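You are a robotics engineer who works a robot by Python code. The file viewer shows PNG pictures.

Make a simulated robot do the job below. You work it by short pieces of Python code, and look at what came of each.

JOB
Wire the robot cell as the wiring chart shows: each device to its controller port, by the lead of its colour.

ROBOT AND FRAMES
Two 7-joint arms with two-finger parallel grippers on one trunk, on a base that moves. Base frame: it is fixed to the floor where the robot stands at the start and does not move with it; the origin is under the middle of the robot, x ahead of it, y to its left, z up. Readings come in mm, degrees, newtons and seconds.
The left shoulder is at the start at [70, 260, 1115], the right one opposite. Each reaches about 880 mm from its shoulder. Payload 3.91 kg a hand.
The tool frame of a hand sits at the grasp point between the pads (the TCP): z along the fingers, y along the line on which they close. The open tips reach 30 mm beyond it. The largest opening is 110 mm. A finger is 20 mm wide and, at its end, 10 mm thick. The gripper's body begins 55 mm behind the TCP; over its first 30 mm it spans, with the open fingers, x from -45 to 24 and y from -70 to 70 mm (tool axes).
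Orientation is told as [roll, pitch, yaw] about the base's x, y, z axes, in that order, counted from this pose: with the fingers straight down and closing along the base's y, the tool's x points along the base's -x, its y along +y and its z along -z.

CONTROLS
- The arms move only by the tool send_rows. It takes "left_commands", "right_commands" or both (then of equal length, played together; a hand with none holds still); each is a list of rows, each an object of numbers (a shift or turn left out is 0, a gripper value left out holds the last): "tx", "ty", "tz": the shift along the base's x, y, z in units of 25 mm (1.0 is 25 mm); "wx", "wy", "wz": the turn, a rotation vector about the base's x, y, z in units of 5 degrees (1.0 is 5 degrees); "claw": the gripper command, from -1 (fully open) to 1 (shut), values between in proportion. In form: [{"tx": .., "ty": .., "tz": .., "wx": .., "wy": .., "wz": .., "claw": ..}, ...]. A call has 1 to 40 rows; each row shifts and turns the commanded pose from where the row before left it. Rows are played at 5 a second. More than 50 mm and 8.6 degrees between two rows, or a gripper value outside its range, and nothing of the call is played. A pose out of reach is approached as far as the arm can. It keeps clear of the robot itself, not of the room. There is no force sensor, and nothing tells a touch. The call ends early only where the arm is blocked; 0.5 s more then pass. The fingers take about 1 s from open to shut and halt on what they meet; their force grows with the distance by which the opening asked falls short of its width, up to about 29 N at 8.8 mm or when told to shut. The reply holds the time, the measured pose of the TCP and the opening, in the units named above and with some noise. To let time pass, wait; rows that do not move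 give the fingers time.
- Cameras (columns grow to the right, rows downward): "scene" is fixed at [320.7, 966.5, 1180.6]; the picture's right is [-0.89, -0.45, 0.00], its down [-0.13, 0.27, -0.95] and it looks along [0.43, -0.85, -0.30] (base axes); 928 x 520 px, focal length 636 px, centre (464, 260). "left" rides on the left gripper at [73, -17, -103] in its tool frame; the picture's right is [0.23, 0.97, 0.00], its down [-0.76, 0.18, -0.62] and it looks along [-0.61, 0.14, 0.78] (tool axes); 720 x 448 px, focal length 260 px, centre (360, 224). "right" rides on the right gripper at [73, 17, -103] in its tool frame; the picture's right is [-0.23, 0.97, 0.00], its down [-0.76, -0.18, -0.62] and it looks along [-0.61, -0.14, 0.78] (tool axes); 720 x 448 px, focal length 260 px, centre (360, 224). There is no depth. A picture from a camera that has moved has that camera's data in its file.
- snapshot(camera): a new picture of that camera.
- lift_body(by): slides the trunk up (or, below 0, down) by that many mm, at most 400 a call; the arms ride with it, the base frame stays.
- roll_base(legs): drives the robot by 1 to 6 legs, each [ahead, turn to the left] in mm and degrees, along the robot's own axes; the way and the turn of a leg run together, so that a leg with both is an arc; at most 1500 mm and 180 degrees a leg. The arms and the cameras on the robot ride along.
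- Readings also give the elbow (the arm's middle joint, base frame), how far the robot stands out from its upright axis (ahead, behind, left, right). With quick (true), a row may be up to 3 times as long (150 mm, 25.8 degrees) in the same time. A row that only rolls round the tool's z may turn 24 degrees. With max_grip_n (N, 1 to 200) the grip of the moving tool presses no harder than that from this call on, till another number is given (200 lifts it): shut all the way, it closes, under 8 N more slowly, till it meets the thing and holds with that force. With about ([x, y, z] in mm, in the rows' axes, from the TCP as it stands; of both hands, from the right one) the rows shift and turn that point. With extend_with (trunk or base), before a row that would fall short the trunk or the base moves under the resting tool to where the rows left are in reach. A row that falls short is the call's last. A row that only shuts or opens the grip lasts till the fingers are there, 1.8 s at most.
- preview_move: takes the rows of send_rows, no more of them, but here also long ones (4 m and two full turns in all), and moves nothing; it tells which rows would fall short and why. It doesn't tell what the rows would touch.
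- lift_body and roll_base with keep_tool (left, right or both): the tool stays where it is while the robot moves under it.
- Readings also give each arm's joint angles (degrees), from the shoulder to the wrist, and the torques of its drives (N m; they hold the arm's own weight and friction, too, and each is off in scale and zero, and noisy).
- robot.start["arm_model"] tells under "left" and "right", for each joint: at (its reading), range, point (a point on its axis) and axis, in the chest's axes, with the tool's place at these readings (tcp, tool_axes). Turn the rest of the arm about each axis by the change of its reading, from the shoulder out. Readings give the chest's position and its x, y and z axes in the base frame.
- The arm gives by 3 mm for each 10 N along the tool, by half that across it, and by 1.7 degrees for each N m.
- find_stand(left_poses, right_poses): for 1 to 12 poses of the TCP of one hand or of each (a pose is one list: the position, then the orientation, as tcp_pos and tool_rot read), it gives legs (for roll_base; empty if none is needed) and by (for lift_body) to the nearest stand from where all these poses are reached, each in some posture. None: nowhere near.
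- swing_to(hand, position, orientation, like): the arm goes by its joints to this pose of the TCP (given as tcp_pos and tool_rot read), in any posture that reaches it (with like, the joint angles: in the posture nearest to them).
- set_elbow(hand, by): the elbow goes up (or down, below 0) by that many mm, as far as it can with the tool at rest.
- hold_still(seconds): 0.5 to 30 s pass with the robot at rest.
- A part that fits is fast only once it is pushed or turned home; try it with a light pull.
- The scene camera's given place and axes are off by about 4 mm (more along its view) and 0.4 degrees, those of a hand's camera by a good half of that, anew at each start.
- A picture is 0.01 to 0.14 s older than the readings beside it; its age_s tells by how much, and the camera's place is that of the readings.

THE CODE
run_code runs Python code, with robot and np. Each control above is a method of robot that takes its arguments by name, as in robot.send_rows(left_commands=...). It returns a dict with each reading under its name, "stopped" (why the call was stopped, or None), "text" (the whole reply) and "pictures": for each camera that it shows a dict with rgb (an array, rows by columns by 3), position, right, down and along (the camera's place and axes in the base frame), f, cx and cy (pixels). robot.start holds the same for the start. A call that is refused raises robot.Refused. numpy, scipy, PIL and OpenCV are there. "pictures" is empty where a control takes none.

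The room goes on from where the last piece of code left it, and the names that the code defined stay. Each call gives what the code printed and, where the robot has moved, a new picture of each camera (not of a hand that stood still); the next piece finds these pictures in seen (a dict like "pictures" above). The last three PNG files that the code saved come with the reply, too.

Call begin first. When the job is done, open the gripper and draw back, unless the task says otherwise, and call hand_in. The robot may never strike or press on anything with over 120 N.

Request:
begin()

```text
The code runs in /workdir/runs/start0.
time: 0.0
left_tcp_pos: [537.1, 334.9, 1098.4]
left_tool_rot: [0.1, 0.0, 0.0]
left_finger_gap: 110.1
left_joint angles: [137.4, 31.3, -127.6, 87.8, -83.6, 39.3, 135.3]
left_joint torques: [18.7, -4.94, 6.41, -3.69, -0.06, -0.1, 0.03]
left_elbow: [308.1, 434.9, 1349.8]
right_tcp_pos: [373.3, -101.1, 1041.9]
right_tool_rot: [0.0, -0.1, 0.0]
right_finger_gap: 110.1
right_joint angles: [120.1, 17.8, -83.8, 127.3, -83.6, 32.0, -157.1]
right_joint torques: [14.61, 1.59, 2.88, -1.51, -0.35, -0.25, -0.5]
right_elbow: [388.2, -348.0, 1303.1]
trunk travel left (down, up): [-625.0, 315.0]
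robot x, y, heading: [-2.8, 2.4, 0.1]
stands out: [591.0, 284.0, 520.0, 414.0]
chest position: [-1.0, -0.1, 1115.0]
chest axes: [[1.0, 0.0, -0.0002], [0.0, 1.0, -0.0001], [0.0002, 0.0001, 1.0]]
at 0 s; pictures: scene, right, left
```

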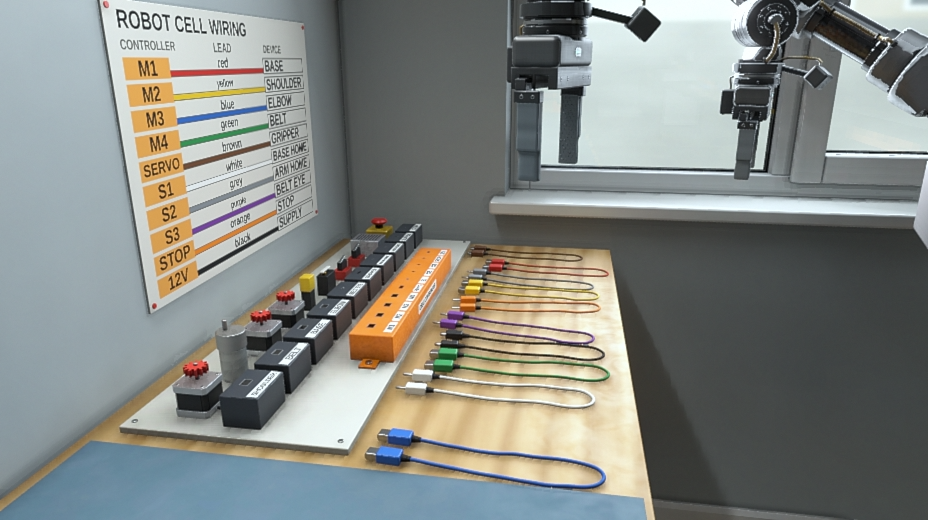

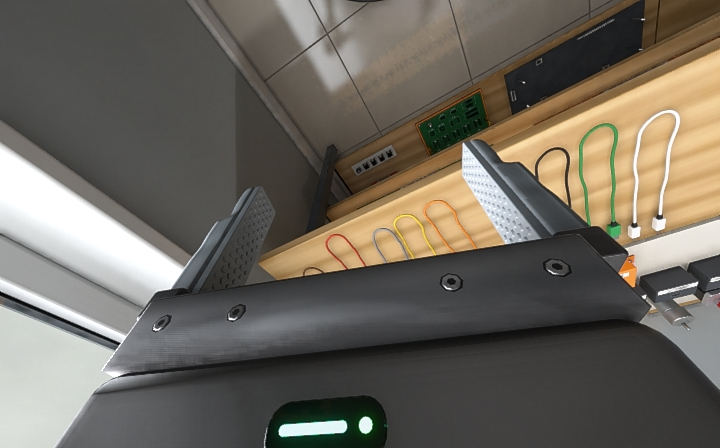

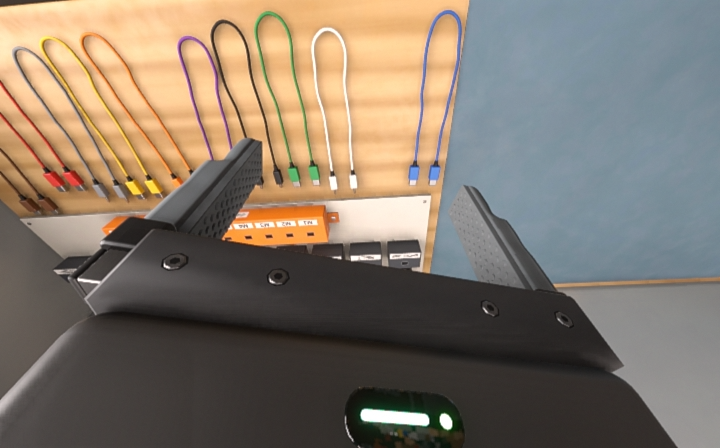

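```python
import numpy as np, cv2
from PIL import Image
s=robot.start
for k,v in s.items():
    if k not in('pictures','text'): print(k,v)
for k,p in s['pictures'].items():
    print(k,{a:(b if a!='rgb' else b.shape) for a,b in p.items()})
im=Image.fromarray(s['pictures']['scene']['rgb'])
im.crop((90,0,350,320)).resize((1040,1280),Image.LANCZOS).save('chart.png')
im.crop((100,200,640,500)).resize((1620,900),Image.LANCZOS).save('board.png')
```

```text
stopped None
time 0.0
left_tcp_pos [537.1, 334.9, 1098.4]
left_tool_rot [0.1, 0.0, 0.0]
left_finger_gap 110.1
left_joint angles [137.4, 31.3, -127.6, 87.8, -83.6, 39.3, 135.3]
left_joint torques [18.7, -4.94, 6.41, -3.69, -0.06, -0.1, 0.03]
left_elbow [308.1, 434.9, 1349.8]
right_tcp_pos [373.3, -101.1, 1041.9]
right_tool_rot [0.0, -0.1, 0.0]
right_finger_gap 110.1
right_joint angles [120.1, 17.8, -83.8, 127.3, -83.6, 32.0, -157.1]
right_joint torques [14.61, 1.59, 2.88, -1.51, -0.35, -0.25, -0.5]
right_elbow [388.2, -348.0, 1303.1]
trunk travel left (down, up) [-625.0, 315.0]
robot x, y, heading [-2.8, 2.4, 0.1]
stands out [591.0, 284.0, 520.0, 414.0]
chest position [-1.0, -0.1, 1115.0]
chest axes [[1.0, 0.0, -0.0002], [0.0, 1.0, -0.0001], [0.0002, 0.0001, 1.0]]
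arm_model {'left': {'at': [137.43, 31.29, -127.6, 87.81, -83.65, 39.28, 135.26], 'range': [[-66.0, 170.0], [-23.0, 147.0], [-147.0, 147.0], [2.0, 144.0], [-84.0, 84.0], [-115.0, 115.0], [-172.0, 172.0]], 'point': [[69.8, 187.7, 0.1], [69.8, 260.1, 0.1], [135.4, 319.0, 71.6], [311.1, 435.6, 234.9], [502.0, 300.0, 234.7], [536.9, 334.6, 174.7], [536.9, 334.6, 119.7]], 'axis': [[0.0, -1.0, -0.0001], [-0.7365, -0.0001, 0.6764], [-0.578, -0.5193, -0.6295], [0.3692, 0.5215, -0.7692], [-0.5498, -0.5448, -0.6332], [-0.7038, 0.7104, -0.0001], [-0.0002, -0.0001, 1.0]], 'slides': [False, False, False, False, False, False, False], 'tcp': [536.9, 334.6, -15.3], 'tool_axes': [[-1.0, 0.0001, -0.0002], [0.0001, 1.0, 0.0001], [0.0002, 0.0001, -1.0]]}, 'right': {'at': [120.15, 17.84, -83.82, 127.3, -83.65, 31.98, -157.12], 'range': [[-66.0, 170.0], [-23.0, 147.0], [-147.0, 147.0], [2.0, 144.0], [-84.0, 84.0], [-115.0, 115.0], [-172.0, 172.0]], 'point': [[69.8, -187.9, 0.1], [69.8, -260.2, 0.1], [163.2, -295.0, 54.4], [387.7, -346.8, 188.7], [334.9, -118.8, 183.3], [372.7, -102.9, 117.5], [372.7, -102.9, 62.5]], 'axis': [[0.0, -1.0, -0.0001], [0.5024, 0.0001, -0.8646], [0.8231, -0.3064, 0.4782], [-0.528, -0.1025, 0.843], [0.7815, 0.3298, 0.5296], [-0.3887, 0.9214, -0.0002], [0.0, -0.0002, -1.0]], 'slides': [False, False, False, False, False, False, False], 'tcp': [372.7, -102.9, -72.5], 'tool_axes': [[-1.0, 0.0001, 0.0], [0.0001, 1.0, -0.0002], [0.0, -0.0002, -1.0]]}}
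scene {'position': array([ 320.7,  966.5, 1180.6]), 'right': array([-0.8923, -0.4514,  0.    ]), 'down': array([-0.1342,  0.2654, -0.9548]), 'along': array([ 0.4309, -0.852 , -0.2974]), 'f': 635.5, 'cx': 464.0, 'cy': 260.0, 'age_s': 0.111, 'rgb': (520, 928, 3)}
right {'position': array([ 299.7,  -84.2, 1143.7]), 'right': array([ 0.2272,  0.9738, -0.001 ]), 'down': array([ 0.7623, -0.1772,  0.6225]), 'along': array([ 0.606 , -0.1422, -0.7826]), 'f': 260.0, 'cx': 360.0, 'cy': 224.0, 'age_s': 0.088, 'rgb': (448, 720, 3)}
left {'position': array([ 464.7,  317.7, 1202.7]), 'right': array([-2.278e-01,  9.738e-01, -2.000e-04]), 'down': array([0.7629, 0.1785, 0.6213]), 'along': array([ 0.6051,  0.1414, -0.7835]), 'f': 260.0, 'cx': 360.0, 'cy': 224.0, 'age_s': 0.119, 'rgb': (448, 720, 3)}
at 0 s; pictures: chart.png, board.png
```

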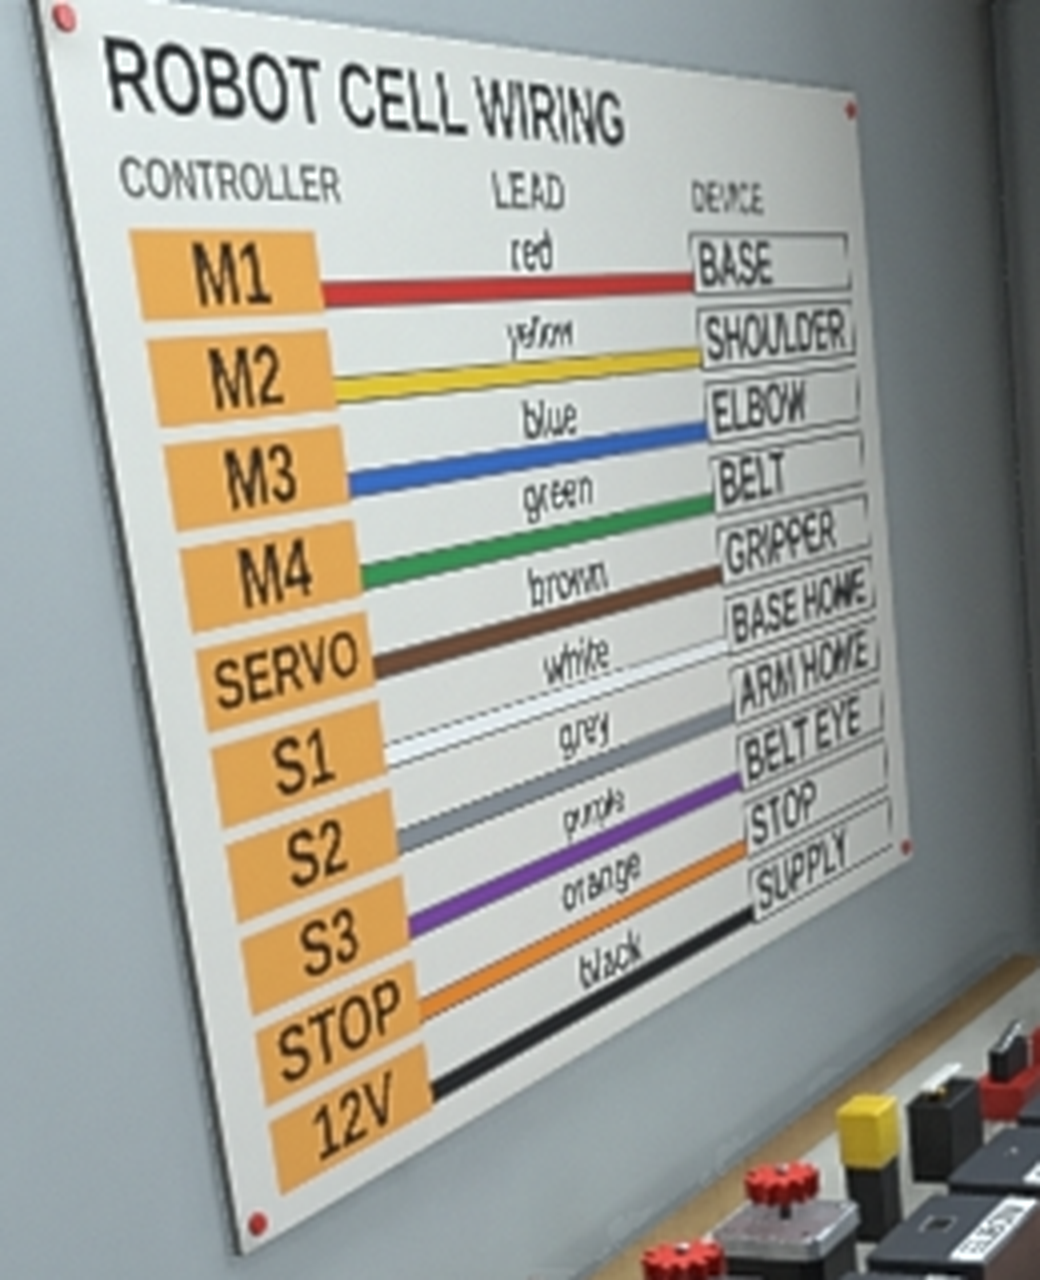

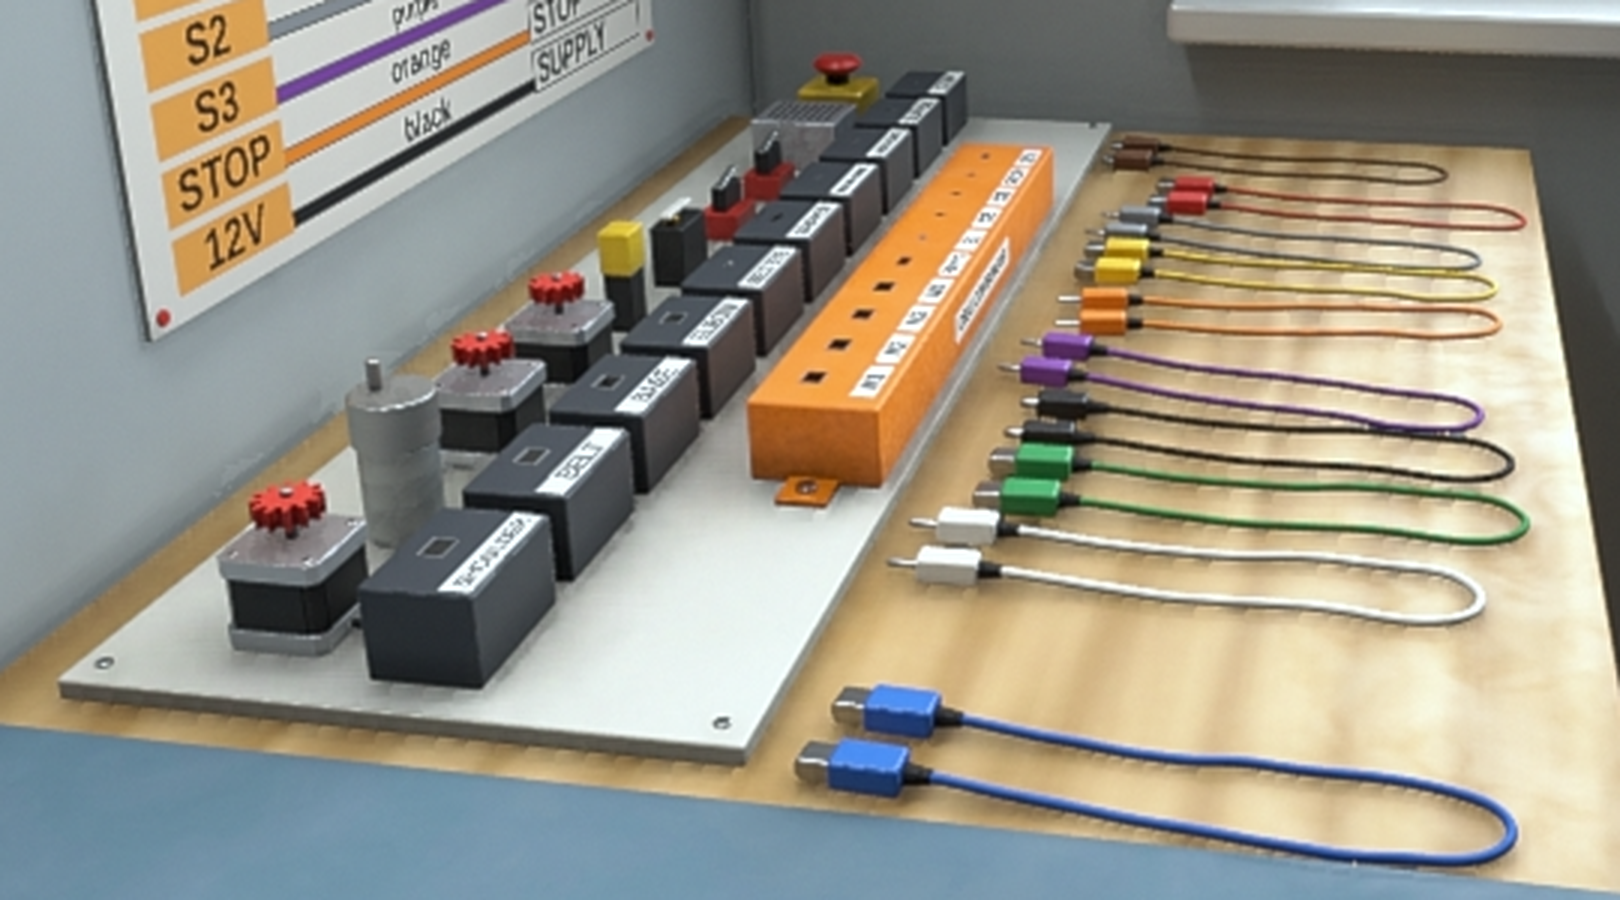

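```python
import time, pickle
from scipy.spatial.transform import Rotation as Rot
np.set_printoptions(precision=2,suppress=True,linewidth=160)
R0=np.diag([-1.,1,-1])
def rpy2R(r): return Rot.from_euler('xyz',r,degrees=True).as_matrix()@R0
def R2rpy(R): return Rot.from_matrix(R@R0.T).as_euler('xyz',degrees=True)
def ray(p,u,v):
    d=np.array(p['along'])+np.array(p['right'])*(u-p['cx'])/p['f']+np.array(p['down'])*(v-p['cy'])/p['f']
    return np.array(p['position'],float),d/np.linalg.norm(d)
def proj(p,X):
    d=np.array(X,float)-p['position']
    z=d@p['along']
    return np.stack([p['cx']+p['f']*(d@p['right'])/z,p['cy']+p['f']*(d@p['down'])/z],-1)
def tri(obs):
    A=np.zeros((3,3));b=np.zeros(3)
    for p,u,v in obs:
        o,d=ray(p,u,v);M=np.eye(3)-np.outer(d,d);A+=M;b+=M@o
    X=np.linalg.solve(A,b)
    return X,[np.round(proj(p,X)-[u,v],1).tolist() for p,u,v in obs]
def onz(p,u,v,z):
    o,d=ray(p,u,v);return o+d*(z-o[2])/d[2]
S=s['pictures']['scene'];L=s['pictures']['left']
print('blue1',tri([(S,401,437),(L,413,174)]))
print('blue2',tri([(S,390,456),(L,434,174)]))
print('white2',tri([(S,416,388),(L,353,182)]))
print('M1',tri([(S,371,325.5),(L,310,234)]))
print('shoulder',tri([(S,245.5,382),(L,404,263)]))
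print('screw',tri([(S,340,441),(L,424,202)]))
print('screwfar',tri([(S,464.5,242),(L,30,222)]))
print('tab',tri([(S,369,363),(L,334,217)]))
```

```text
blue1 (array([654.13, 457.83, 789.58]), [[0.8, 0.4], [0.0, 0.5]])
blue2 (array([645.22, 493.49, 790.24]), [[0.7, 0.4], [0.0, 0.4]])
white2 (array([694.06, 358.38, 790.47]), [[1.1, 0.7], [0.0, 0.9]])
M1 (array([800.23, 299.04, 830.88]), [[1.5, 1.3], [0.0, 1.4]])
shoulder (array([834.8 , 498.33, 830.76]), [[1.5, 1.5], [0.1, 1.1]])
screw (array([704.53, 498.12, 792.46]), [[1.5, 1.1], [0.0, 1.0]])
screwfar (array([ 931.75, -252.75,  794.68]), [[1.8, 1.4], [0.1, 2.5]])
tab (array([777.3 , 338.38, 796.05]), [[2.0, 1.5], [0.0, 1.7]])
at 0 s; pictures: none, as the robot has not moved
```

```python
TH=np.radians(16.8)
RT=Rot.from_euler('z',TH).as_matrix()
def toT(X): return np.array(X)@RT
def toB(X): return np.array(X)@RT.T
for n,(u,v,z) in dict(edge_far=(610,250,785),edge_near=(652,515,785),back1=(0,503,785),back2=(350,238,785),bc1=(120,428,792),bc2=(348,451,792),bc3=(470,241,792),M1=(371,325.5,831),V12=(428,252,831),sh=(245.5,382,831),brown=(478,252,790),redloop=(608,272,787),blueloop=(605,478,787)).items():
    X=onz(S,u,v,z);print(n,X,toT(X))
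print(toT([0,0,0]),toT(S['position']))
print(robot.start['text'])
```

```text
edge_far [ 640.14 -378.27  785.  ] [ 503.49 -547.14  785.  ]
edge_near [386.44 455.5  785.  ] [501.6  324.36 785.  ]
back1 [936.4  715.14 785.  ] [1103.13  413.97  785.  ]
back2 [1212.05 -201.11  785.  ] [1102.19 -542.84  785.  ]
bc1 [941.57 586.6  792.  ] [1070.93  289.43  792.  ]
bc2 [688.73 507.76 792.  ] [806.1  287.02 792.  ]
bc3 [ 937.14 -282.61  792.  ] [ 815.46 -541.41  792.  ]
M1 [804.41 296.48 831.  ] [855.77  51.32 831.  ]
V12 [912.56 -49.99 831.  ] [ 859.16 -311.62  831.  ]
sh [838.47 496.79 831.  ] [946.27 233.24 831.  ]
brown [ 885.88 -217.82  790.  ] [ 785.11 -464.57  790.  ]
redloop [ 602.93 -218.02  787.  ] [ 514.18 -382.98  787.  ]
blueloop [438.41 424.15 787.  ] [542.29 279.33 787.  ]
[0. 0. 0.] [ 586.36  832.56 1180.6 ]
time: 0.0
left_tcp_pos: [537.1, 334.9, 1098.4]
left_tool_rot: [0.1, 0.0, 0.0]
left_finger_gap: 110.1
left_joint angles: [137.4, 31.3, -127.6, 87.8, -83.6, 39.3, 135.3]
left_joint torques: [18.7, -4.94, 6.41, -3.69, -0.06, -0.1, 0.03]
left_elbow: [308.1, 434.9, 1349.8]
right_tcp_pos: [373.3, -101.1, 1041.9]
right_tool_rot: [0.0, -0.1, 0.0]
right_finger_gap: 110.1
right_joint angles: [120.1, 17.8, -83.8, 127.3, -83.6, 32.0, -157.1]
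right_joint torques: [14.61, 1.59, 2.88, -1.51, -0.35, -0.25, -0.5]
right_elbow: [388.2, -348.0, 1303.1]
trunk travel left (down, up): [-625.0, 315.0]
robot x, y, heading: [-2.8, 2.4, 0.1]
stands out: [591.0, 284.0, 520.0, 414.0]
chest position: [-1.0, -0.1, 1115.0]
chest axes: [[1.0, 0.0, -0.0002], [0.0, 1.0, -0.0001], [0.0002, 0.0001, 1.0]]
at 0 s; pictures: none, as the robot has not moved
```

```python
Rr=s['pictures']['right']
def onplane(p,u,v,n,c):
    o,d=ray(p,u,v);n=np.array(n,float);return o+d*(c-o@n)/(d@n)
U=RT[:,0];V=RT[:,1]
for uv in [(340,10),(348,200)]:
    print('corner',toT(onplane(S,*uv,U,1112)))
for uv in [(232,30),(268,82),(322,150)]:
    print('floor',toT(onz(Rr,*uv,0)))
print('floor scene',toT(onz(S,700,515,0)),toT(onz(S,900,519,0)))
for vv in (-550,-600,-650,-700):
    print(vv,[toT(onplane(S,*uv,V,vv)) for uv in [(490,207),(915,222)]])
Image.fromarray(Rr['rgb']).resize((1440,896),Image.LANCZOS).save('a.png')
Image.fromarray(L['rgb']).resize((1440,896),Image.LANCZOS).save('b.png')
```

```text
corner [1112.   -584.95 1289.14]
corner [1112.   -569.67  870.12]
floor [  67.24 -577.27    0.  ]
floor [ 254.3  -579.91    0.  ]
floor [ 587.92 -556.89    0.  ]
floor scene [ 204.37 -706.89    0.  ] [-325.76 -784.54    0.  ]
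-550 [array([ 771.73, -550.  ,  870.76]), array([ -90.58, -550.  ,  873.35])]
-600 [array([ 778.43, -600.  ,  859.56]), array([-115.07, -600.  ,  862.24])]
-650 [array([ 785.14, -650.  ,  848.35]), array([-139.55, -650.  ,  851.13])]
-700 [array([ 791.84, -700.  ,  837.15]), array([-164.03, -700.  ,  840.02])]
at 0 s; pictures: a.png, b.png
```

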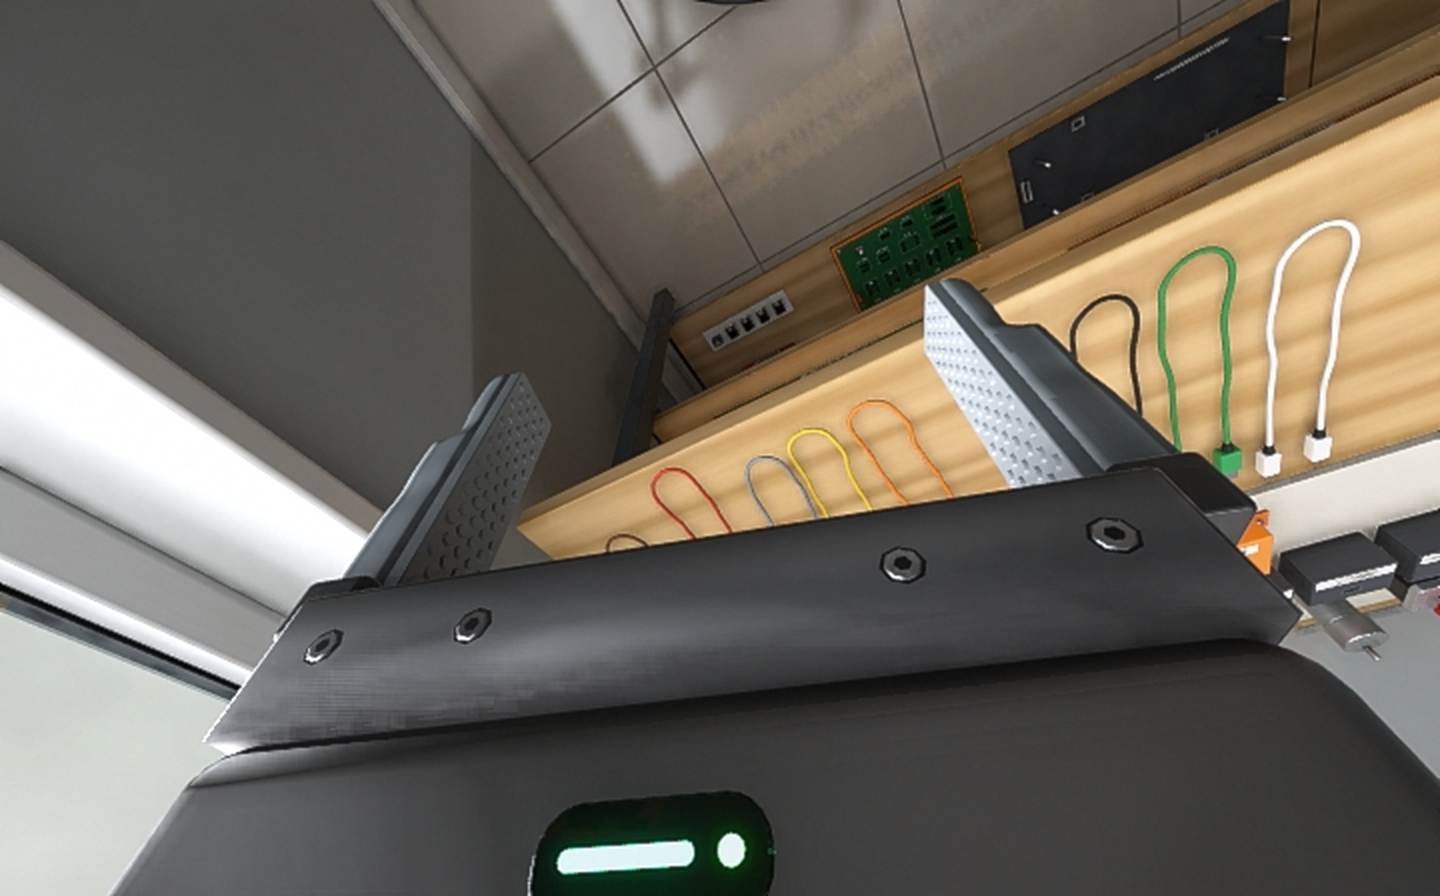

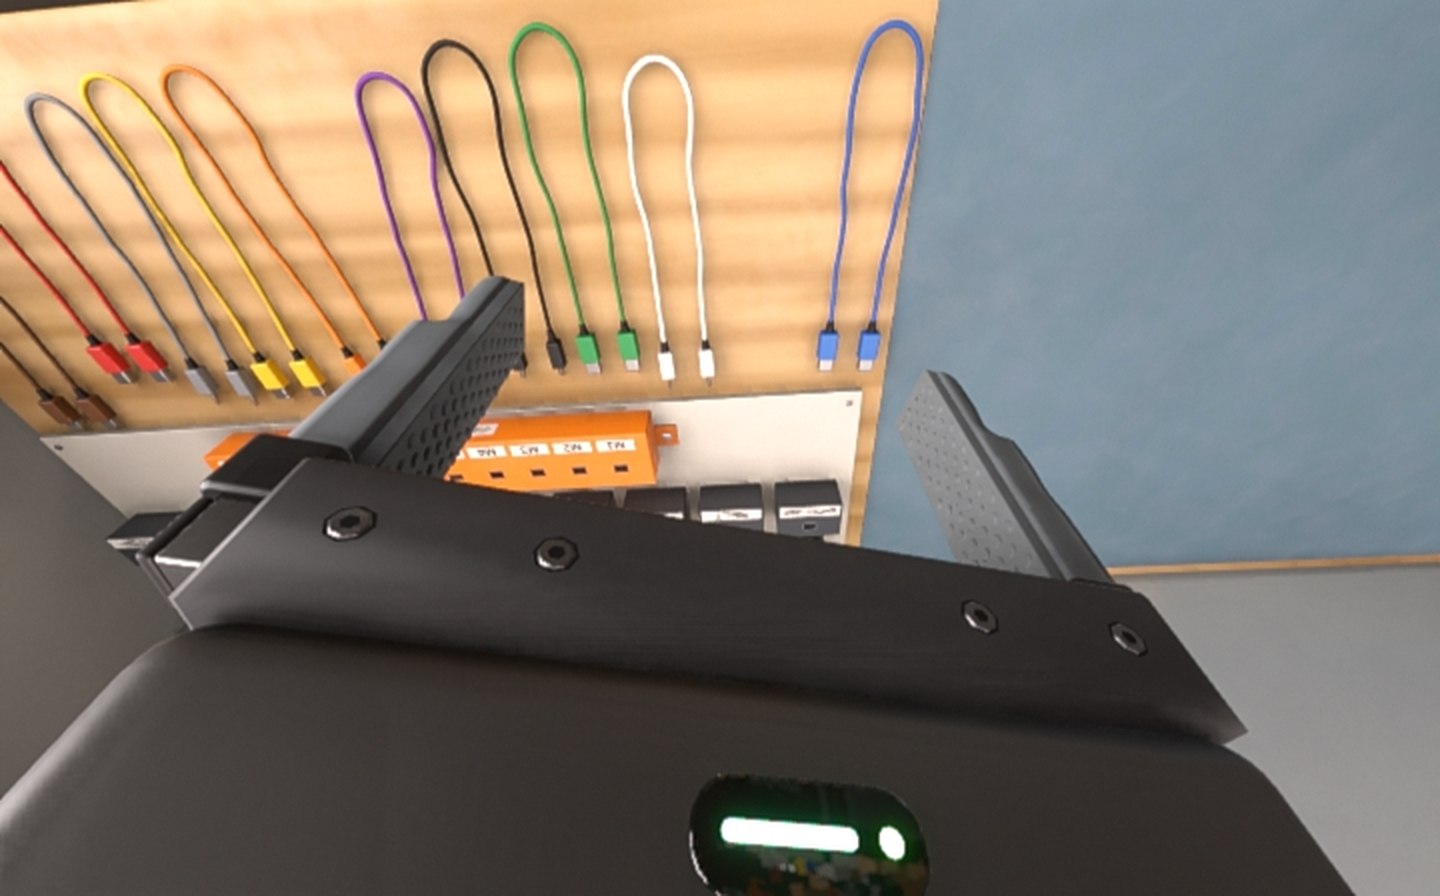

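```python
r=robot.roll_base(legs=[[0,16.8],[140,0]])
print(r['text'])
```

```text
time: 2.7
left_tcp_pos: [555.9, 517.0, 1098.4]
left_tool_rot: [0.0, 0.2, 16.8]
left_finger_gap: 110.1
left_joint angles: [137.4, 31.2, -127.6, 87.7, -83.7, 39.3, 135.2]
left_joint torques: [18.83, -5.29, 6.27, -3.82, -0.18, -0.01, -0.01]
left_elbow: [308.5, 549.0, 1351.4]
right_tcp_pos: [524.5, 52.2, 1041.0]
right_tool_rot: [0.0, 0.1, 16.7]
right_finger_gap: 110.1
right_joint angles: [120.1, 17.8, -83.8, 127.2, -83.7, 32.0, -157.2]
right_joint torques: [14.07, 1.56, 3.79, -1.42, -0.29, -0.16, -0.55]
right_elbow: [611.1, -179.3, 1305.5]
trunk travel left (down, up): [-625.0, 315.0]
robot x, y, heading: [132.8, 38.9, 17.0]
stands out: [594.0, 284.0, 520.0, 414.0]
chest position: [137.5, 41.6, 1115.3]
chest axes: [[0.9573, 0.289, -0.0017], [-0.289, 0.9573, -0.0002], [0.0015, 0.0006, 1.0]]
at 3 s; pictures: scene, right, left
```

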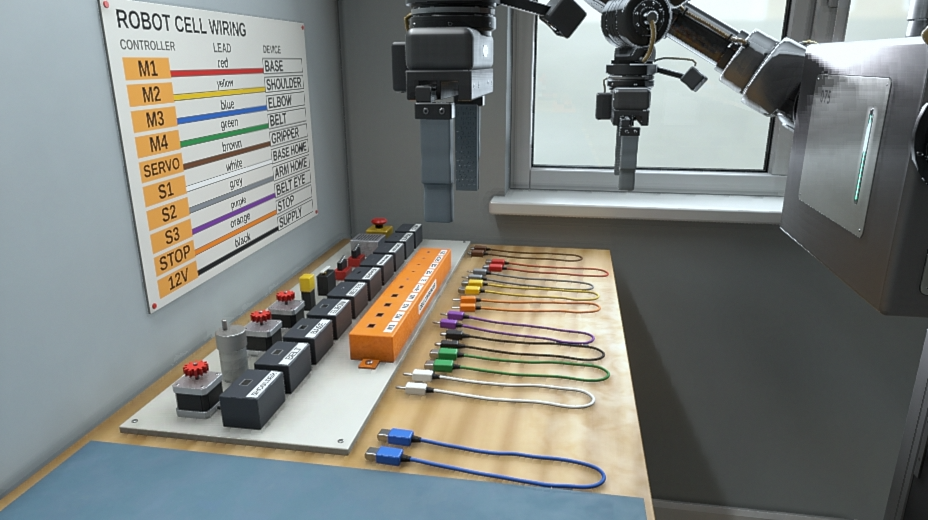

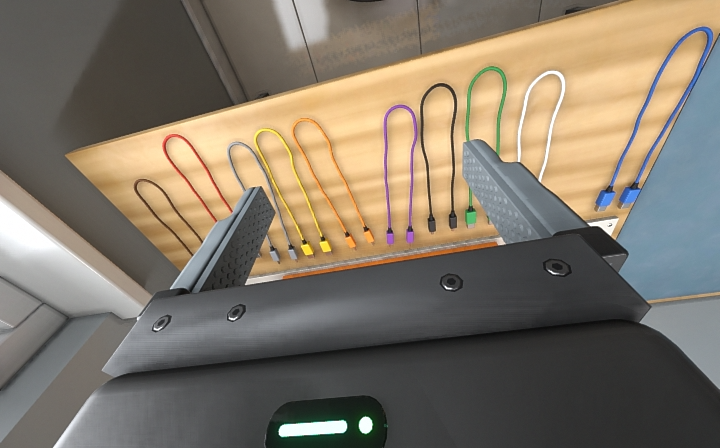

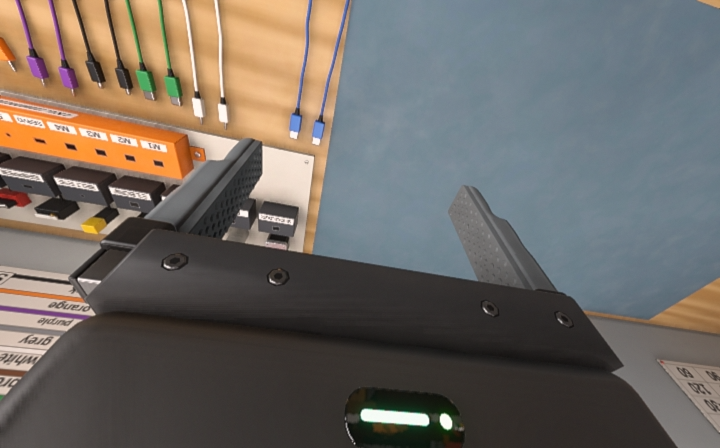

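```python
lib='''
import numpy as np, cv2, time, pickle, os
from PIL import Image, ImageDraw
from scipy.spatial.transform import Rotation as Rot
from scipy.optimize import least_squares
AM=robot.start['arm_model']
def rv(v): return Rot.from_rotvec(v).as_matrix()
def Rx(a): return rv([np.radians(a),0,0])
def Ry(a): return rv([0,np.radians(a),0])
def Rz(a): return rv([0,0,np.radians(a)])
def Rtool(tilt,yaw=0,flip=False,roll=0):
    return Rz(yaw)@Ry(-tilt)@R0@Rz((180 if flip else 0)+roll)
def fkc(h,q):
    m=AM[h];R=np.eye(3);t=np.zeros(3);pts=[]
    for i in range(7):
        p=np.array(m['point'][i]);a=np.array(m['axis'][i]);a=a/np.linalg.norm(a)
        pts.append(R@p+t)
        Ri=rv(a*np.radians(q[i]-m['at'][i]));t=R@(p-Ri@p)+t;R=R@Ri
    return R@np.array(m['tcp'])+t,R@np.array(m['tool_axes']).T,np.array(pts)
def chestT(st=None):
    st=st or ST
    return toT(st['chest position']),RT.T@np.array(st['chest axes']).T
def fk(h,q,ch=None):
    c,C=ch or chestT();p,R,pts=fkc(h,q)
    return C@p+c,C@R,pts@C.T+c
def ik(h,p,R,q0,ch=None,w=0.02,marg=3):
    ch=ch or chestT();rg=np.array(AM[h]['range']);lo=rg[:,0]+marg;hi=rg[:,1]-marg
    q0=np.clip(q0,lo+.01,hi-.01)
    def f(q):
        pp,RR,_=fk(h,q,ch)
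        return np.r_[pp-p,200*Rot.from_matrix(RR@R.T).as_rotvec(),w*(q-q0)]
    o=least_squares(f,q0,bounds=(lo,hi),max_nfev=60)
    return o.x,np.linalg.norm(o.fun[:6])
def pose(h,st=None):
    st=st or ST
    return toT(st[h+'_tcp_pos']),RT.T@rpy2R(st[h+'_tool_rot'])
def upd(r):
    global ST
    ST={**ST,**{k:v for k,v in r.items() if k not in('pictures',)}}
    if r.get('stopped'): print('STOPPED:',r['stopped'])
    return r
def show(hs=('left','right')):
    for h in hs:
        p,R=pose(h)
        print(h,'p',p,'z',R[:,2],'x',R[:,0],'gap',ST[h+'_finger_gap'],'q',ST[h+'_joint angles'],'elb',toT(ST[h+'_elbow']).round())
def mkrows(p0,Ra,p1,Rb,n,claw=None):
    d=toB(np.array(p1,float)-p0)/n/25
    w=toB(Rot.from_matrix(Rb@Ra.T).as_rotvec(degrees=True))/n/5
    row=dict(tx=float(d[0]),ty=float(d[1]),tz=float(d[2]),wx=float(w[0]),wy=float(w[1]),wz=float(w[2]))
    if claw is not None: row['claw']=float(claw)
    return [dict(row) for _ in range(n)]
def nrows(p0,Ra,p1,Rb,step=25,astep=6):
    return max(1,int(np.ceil(max(np.linalg.norm(np.array(p1)-p0)/step,np.degrees(Rot.from_matrix(Rb@Ra.T).magnitude())/astep))))
def camT(p):
    q=dict(p)
    for k in('position','right','down','along'): q[k]=toT(p[k])
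    return q
def g2c(g): return float(np.clip(1-2*g/110,-1,1))
'''
open('lib.py','w').write(lib);exec(lib)
ST={k:v for k,v in r.items() if k!='pictures'}
show()
for h in('left','right'):
    p,R,pts=fk(h,ST[h+'_joint angles']);print(p,R.round(3),pts)
rng=np.random.default_rng(0)
def iks(h,p,R,n=12,ch=None):
    rg=np.array(AM[h]['range']);out=[]
    for i in range(n):
        q0=rng.uniform(rg[:,0],rg[:,1]) if i else np.array(ST[h+'_joint angles'])
        q,e=ik(h,np.array(p,float),R,q0,ch,w=0.002)
        if e<1: out.append(q)
    return out
for h,v in(('left',100),('right',-250)):
  for nm,p,R in(('pick',[770,v,812],Rtool(60,0,True)),('ins',[930,v,870],Rtool(30,0))):
    print(h,nm)
    for q in iks(h,p,R): print('  ',q.round(),fk(h,q)[2][3].round())
```

```text
left p [ 681.6   334.26 1098.4 ] z [-0. -0. -1.] x [-1. -0.  0.] gap 110.1 q [137.4, 31.2, -127.6, 87.7, -83.7, 39.3, 135.2] elb [ 454.  436. 1351.]
right p [ 517.2  -101.63 1041.  ] z [-0.  0. -1.] x [-1.  0.  0.] gap 110.1 q [120.1, 17.8, -83.8, 127.2, -83.7, 32.0, -157.2] elb [ 533. -348. 1306.]
[ 680.81  334.43 1099.16] [[-1.  0. -0.]
 [ 0.  1.  0.]
 [ 0.  0. -1.]] [[ 213.46  187.78 1115.24]
 [ 213.46  260.17 1115.23]
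 [ 279.27  318.93 1186.64]
 [ 455.44  435.17 1349.66]
 [ 646.39  299.65 1349.19]
 [ 681.16  334.32 1289.16]
 [ 681.06  334.35 1234.16]]
[ 516.38 -102.56 1042.17] [[-1. -0. -0.]
 [-0.  1. -0.]
 [ 0. -0. -1.]] [[ 213.45 -187.81 1115.32]
 [ 213.45 -260.11 1115.33]
 [ 307.   -294.83 1169.41]
 [ 531.85 -346.43 1303.17]
 [ 479.2  -118.4  1298.06]
 [ 516.87 -102.54 1232.17]
 [ 516.73 -102.55 1177.17]]
left pick
   [ 100.   -0. -138.  102.  -54.  -58.   16.] [ 590.  237. 1157.]
   [  44.   19.  -75.  103.   48.  -75. -152.] [474. 354. 855.]
   [  38.   14.  -66.  102.   56.  -72. -169.] [452. 325. 827.]
   [ 16. -20. -18. 103.  47. -52. 139.] [341. 122. 786.]
   [ 58.  26. -84. 105.  -5. -79. -90.] [517. 397. 932.]
   [  38.   15.  -67.  102.   56.  -72. -167.] [454. 328. 829.]
   [ 57.  26. -84. 105.   1. -79. -96.] [513. 397. 926.]
   [ 72.  22. -94. 103. -48. -76. -40.] [ 558.  372. 1001.]
   [ 58.  26. -84. 105.  -2. -79. -94.] [514. 397. 928.]
   [  38.   14.  -66.  102.   56.  -72. -169.] [452. 325. 827.]
   [ 65.  24. -87. 104. -32. -78. -61.] [539. 388. 967.]
left ins
   [  95.   -4. -120.   36.  -54.    6.  138.] [ 589.  206. 1135.]
   [ 60. -13. -13.  49.  27. -80.  -8.] [547. 165. 960.]
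   [  97.   -5. -126.   39.  -50.    9.  144.] [ 588.  205. 1143.]
   [ 76.  -1. -41.  32. -58. -57.  85.] [ 586.  233. 1048.]
right pick
   [ 14.  -6.   2. 111.   6. -65. 169.] [ 334. -223.  757.]
   [  31.   37.  -45.  111.   -4.  -65. -121.] [ 394. -472.  857.]
   [ 100.   30. -144.  111.   -8.  -62.  -38.] [ 548. -435. 1149.]
   [  25.   31.  -35.  111.   -2.  -65. -132.] [ 375. -442.  824.]
right ins
   [ 84.  18. -73.  42. -66. -25. 104.] [ 582. -346. 1085.]
   [ 79.  17. -57.  41. -67. -37.  95.] [ 580. -344. 1063.]
   [ 84.  17. -73.  42. -66. -25. 104.] [ 582. -346. 1084.]
   [ 89.  18. -89.  45. -62. -14. 113.] [ 583. -345. 1107.]
at 3 s; pictures: none, as the robot has not moved
```

```python
lib2='''
CMD={}
def sync(h): CMD[h]=pose(h)
def plan(h,way,step=25,astep=6,claw=None):
    p0,Ra=CMD[h];rows=[]
    for p1,Rb in way:
        p1=p0 if p1 is None else np.array(p1,float);Rb=Ra if Rb is None else Rb
        rows+=mkrows(p0,Ra,p1,Rb,nrows(p0,Ra,p1,Rb,step,astep),claw);p0,Ra=p1,Rb
    return rows,(p0,Ra)
def applyrows(c,rows):
    p,R=c
    for w in rows:
        p=p+toT(25*np.array([w.get('tx',0),w.get('ty',0),w.get('tz',0)]))
        R=rv(np.radians(toT(5*np.array([w.get('wx',0),w.get('wy',0),w.get('wz',0)]))))@R
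    return p,R
def err(h):
    p,R=pose(h);return p-CMD[h][0],Rot.from_matrix(R@CMD[h][1].T).as_rotvec(degrees=True)
def send(h,rows,**kw):
    for i in range(0,len(rows),40):
        r=upd(robot.send_rows(**{h+'_commands':rows[i:i+40]},**kw))
        CMD[h]=applyrows(CMD[h],rows[i:i+40])
        if r.get('stopped'):
            print(r['text'][:400]);sync(h);raise RuntimeError('stopped')
    return r
def path(h,way,step=25,astep=6,claw=None,**kw):
    rows,c=plan(h,way,step,astep,claw)
    r=send(h,rows,**kw)
    e=err(h)
    if np.linalg.norm(e[0])>4 or np.linalg.norm(e[1])>2: print('LARGE ERR',e)
    return r
def go(h,p=None,R=None,**kw): return path(h,[(p,R)],**kw)
def prev(h,way,**kw):
    rows,c=plan(h,way,**kw)
    r=robot.preview_move(**{h+'_commands':rows[:40]});return r['text']
def snap(c):
    r=robot.snapshot(camera=c);upd(r);p=camT(r['pictures'][c])
    if c!='scene': p['tool']=pose(c);p['cmd']=CMD.get(c);p['hand']=c
    return p
def save(p,name,box=None,k=2):
    im=Image.fromarray(p['rgb'] if isinstance(p,dict) else p)
    if box: im=im.crop(box)
    im.resize((int(im.width*k),int(im.height*k)),Image.LANCZOS).save(name)
'''
open('lib2.py','w').write(lib2);exec(lib2)
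r=robot.snapshot(camera='left');print(r['text']);print(r.keys())
A=[];B=[]
for i in range(8):
    r=robot.snapshot(camera='left')
    if 'left_tcp_pos' in r: A.append(r['left_tcp_pos']+r['left_tool_rot'])
    B.append(np.r_[r['pictures']['left']['position'],r['pictures']['left']['along']*100])
print(np.array(A));print(np.array(B))
sync('left');sync('right')
print(prev('left',[([830,220,940],Rtool(10))]))
```

```text
taken
dict_keys(['stopped', 'text', 'taken', 'pictures'])
[]
[[ 490.6   480.1  1201.4    53.87   30.95  -78.36]
 [ 490.6   480.1  1201.4    53.87   30.95  -78.36]
 [ 490.6   480.1  1201.4    53.87   30.95  -78.36]
 [ 490.6   480.1  1201.4    53.87   30.95  -78.36]
 [ 490.6   480.1  1201.4    53.87   30.95  -78.36]
 [ 490.6   480.1  1201.4    53.87   30.95  -78.36]
 [ 490.6   480.1  1201.4    53.87   30.95  -78.36]
 [ 490.6   480.1  1201.4    53.87   30.95  -78.36]]
every row is in reach
at 3 s; pictures: scene
```

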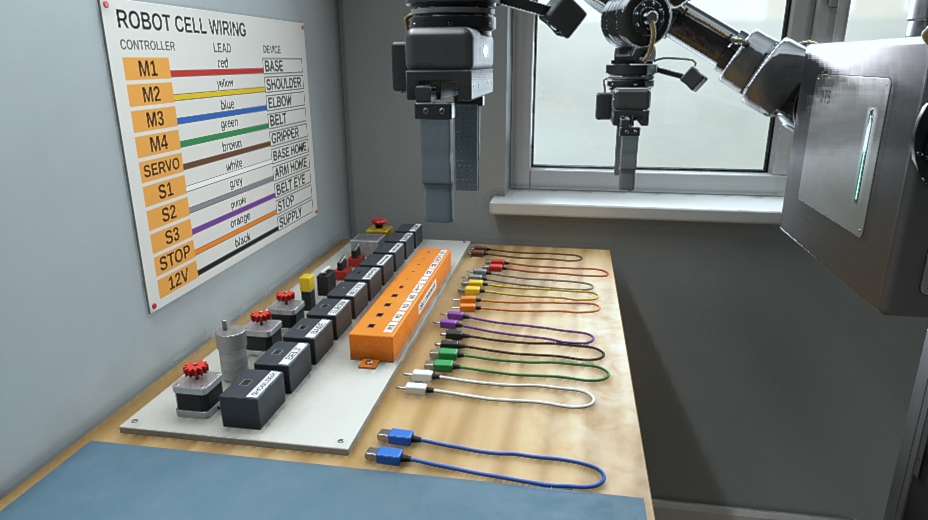

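```python
r=go('left',[830,240,930],Rtool(10));show(['left']);print(err('left'))
SV=[snap('left')]
print(SV[-1]['position'],SV[-1]['age_s'])
save(SV[-1],'a.png',(0,0,720,300),2.2)
A=[]
for i in range(5):
    r=upd(robot.hold_still(seconds=0.5));A.append(r['left_tcp_pos']+r['left_tool_rot']+list(snap('left')['position']))
print(np.array(A))
```

```text
left p [828.17 240.18 931.4 ] z [ 0.17  0.   -0.98] x [-0.98 -0.   -0.17] gap 110.1 q [111.3, 16.2, -125.3, 65.3, -64.5, 22.8, 141.0] elb [ 565.  340. 1231.]
(array([-1.83,  0.18,  1.4 ]), array([ 0. , -0. ,  0.1]))
[ 739.4   223.32 1018.4 ] 0.112
[[ 723.5   469.5   931.7     0.    -10.1    16.9   739.46  223.51 1018.5 ]
 [ 723.6   469.5   931.3     0.    -10.1    16.9   739.56  223.48 1018.1 ]
 [ 723.5   469.4   931.3     0.    -10.1    16.9   739.53  223.39 1018.1 ]
 [ 723.6   469.5   931.3     0.    -10.1    16.9   739.56  223.48 1018.1 ]
 [ 723.5   469.5   931.3     0.    -10.1    16.9   739.56  223.48 1018.1 ]]
at 8 s; pictures: scene, left, a.png
```

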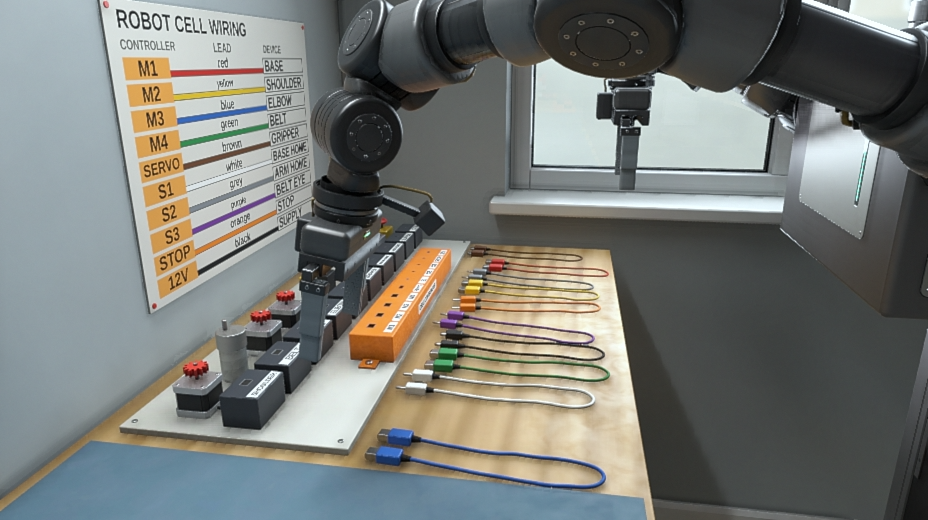

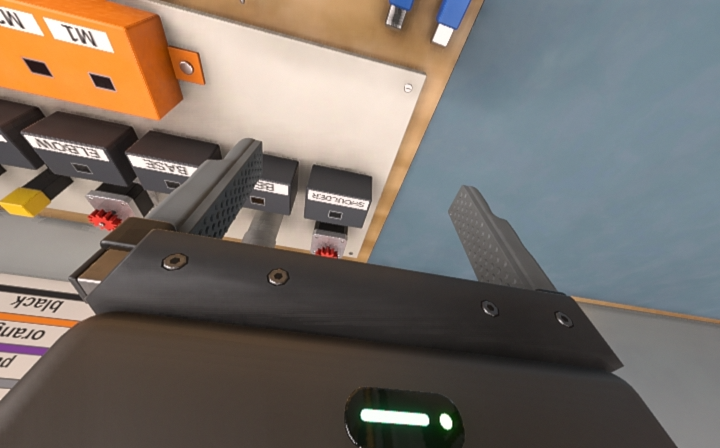

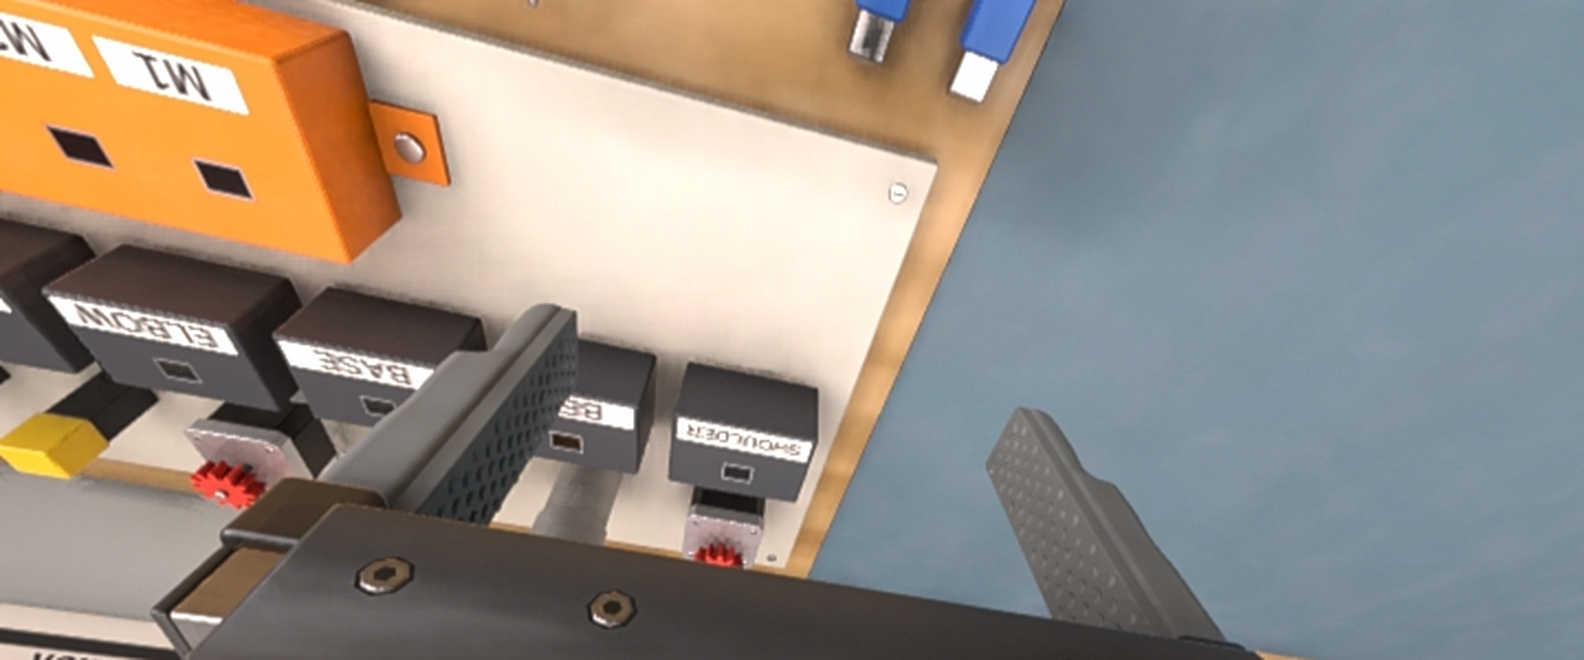

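```python
lib3='''
def ortho(p,c,size,z,res=0.2):
    """top view: right = -v , up = +u ; c=(u,v) centre, size=(du,dv)"""
    H=int(size[0]/res);W=int(size[1]/res)
    jj,ii=np.meshgrid(np.arange(W),np.arange(H))
    X=np.stack([c[0]-(ii-(H-1)/2)*res,c[1]-(jj-(W-1)/2)*res,np.full(ii.shape,float(z))],-1)
    uv=proj(p,X).astype(np.float32)-0.5
    return cv2.remap(p['rgb'],uv[...,0],uv[...,1],cv2.INTER_CUBIC)
def settle(t=0.5): return upd(robot.hold_still(seconds=t))
def mosaic(ims,nc):
    h=max(i.shape[0] for i in ims);w=max(i.shape[1] for i in ims)
    nr=(len(ims)+nc-1)//nc;M=np.zeros((nr*(h+4),nc*(w+4),3),np.uint8)
    for k,i in enumerate(ims):
        y=(k//nc)*(h+4);x=(k%nc)*(w+4);M[y:y+i.shape[0],x:x+i.shape[1]]=i
    return M
'''
open('lib3.py','w').write(lib3);exec(lib3)
print(prev('left',[([895,235,895],Rtool(18)),([895,75,895],Rtool(18)),([880,0,895],Rtool(22,-10))]))
for v in (235,155,75):
    go('left',[895,v,895],Rtool(18));settle();SV.append(snap('left'));print(err('left'),ST['chest position'])
show(['left'])
save(mosaic([p['rgb'][:300] for p in SV[1:]],1),'a.png',k=1.8)
```

```text
every row is in reach
(array([-2.07,  1.72, -0.7 ]), array([ 0.19, -0.  , -0.04])) [137.4, 40.3, 1112.7]
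(array([-1.76,  1.09,  0.  ]), array([ 0.1 , -0.  , -0.07])) [137.2, 40.4, 1112.7]
LARGE ERR (array([-3.91, -1.1 ,  0.8 ]), array([ 0.19,  0.1 , -0.04]))
(array([-3.66, -0.97,  1.  ]), array([ 0.19, -0.  , -0.14])) [137.3, 40.3, 1112.7]
left p [891.34  74.03 896.  ] z [ 0.31  0.   -0.95] x [-0.95  0.   -0.31] gap 110.1 q [98.8, -13.3, -132.2, 25.3, -61.5, 30.5, 139.8] elb [ 572.  151. 1146.]
at 13 s; pictures: scene, left, a.png
```

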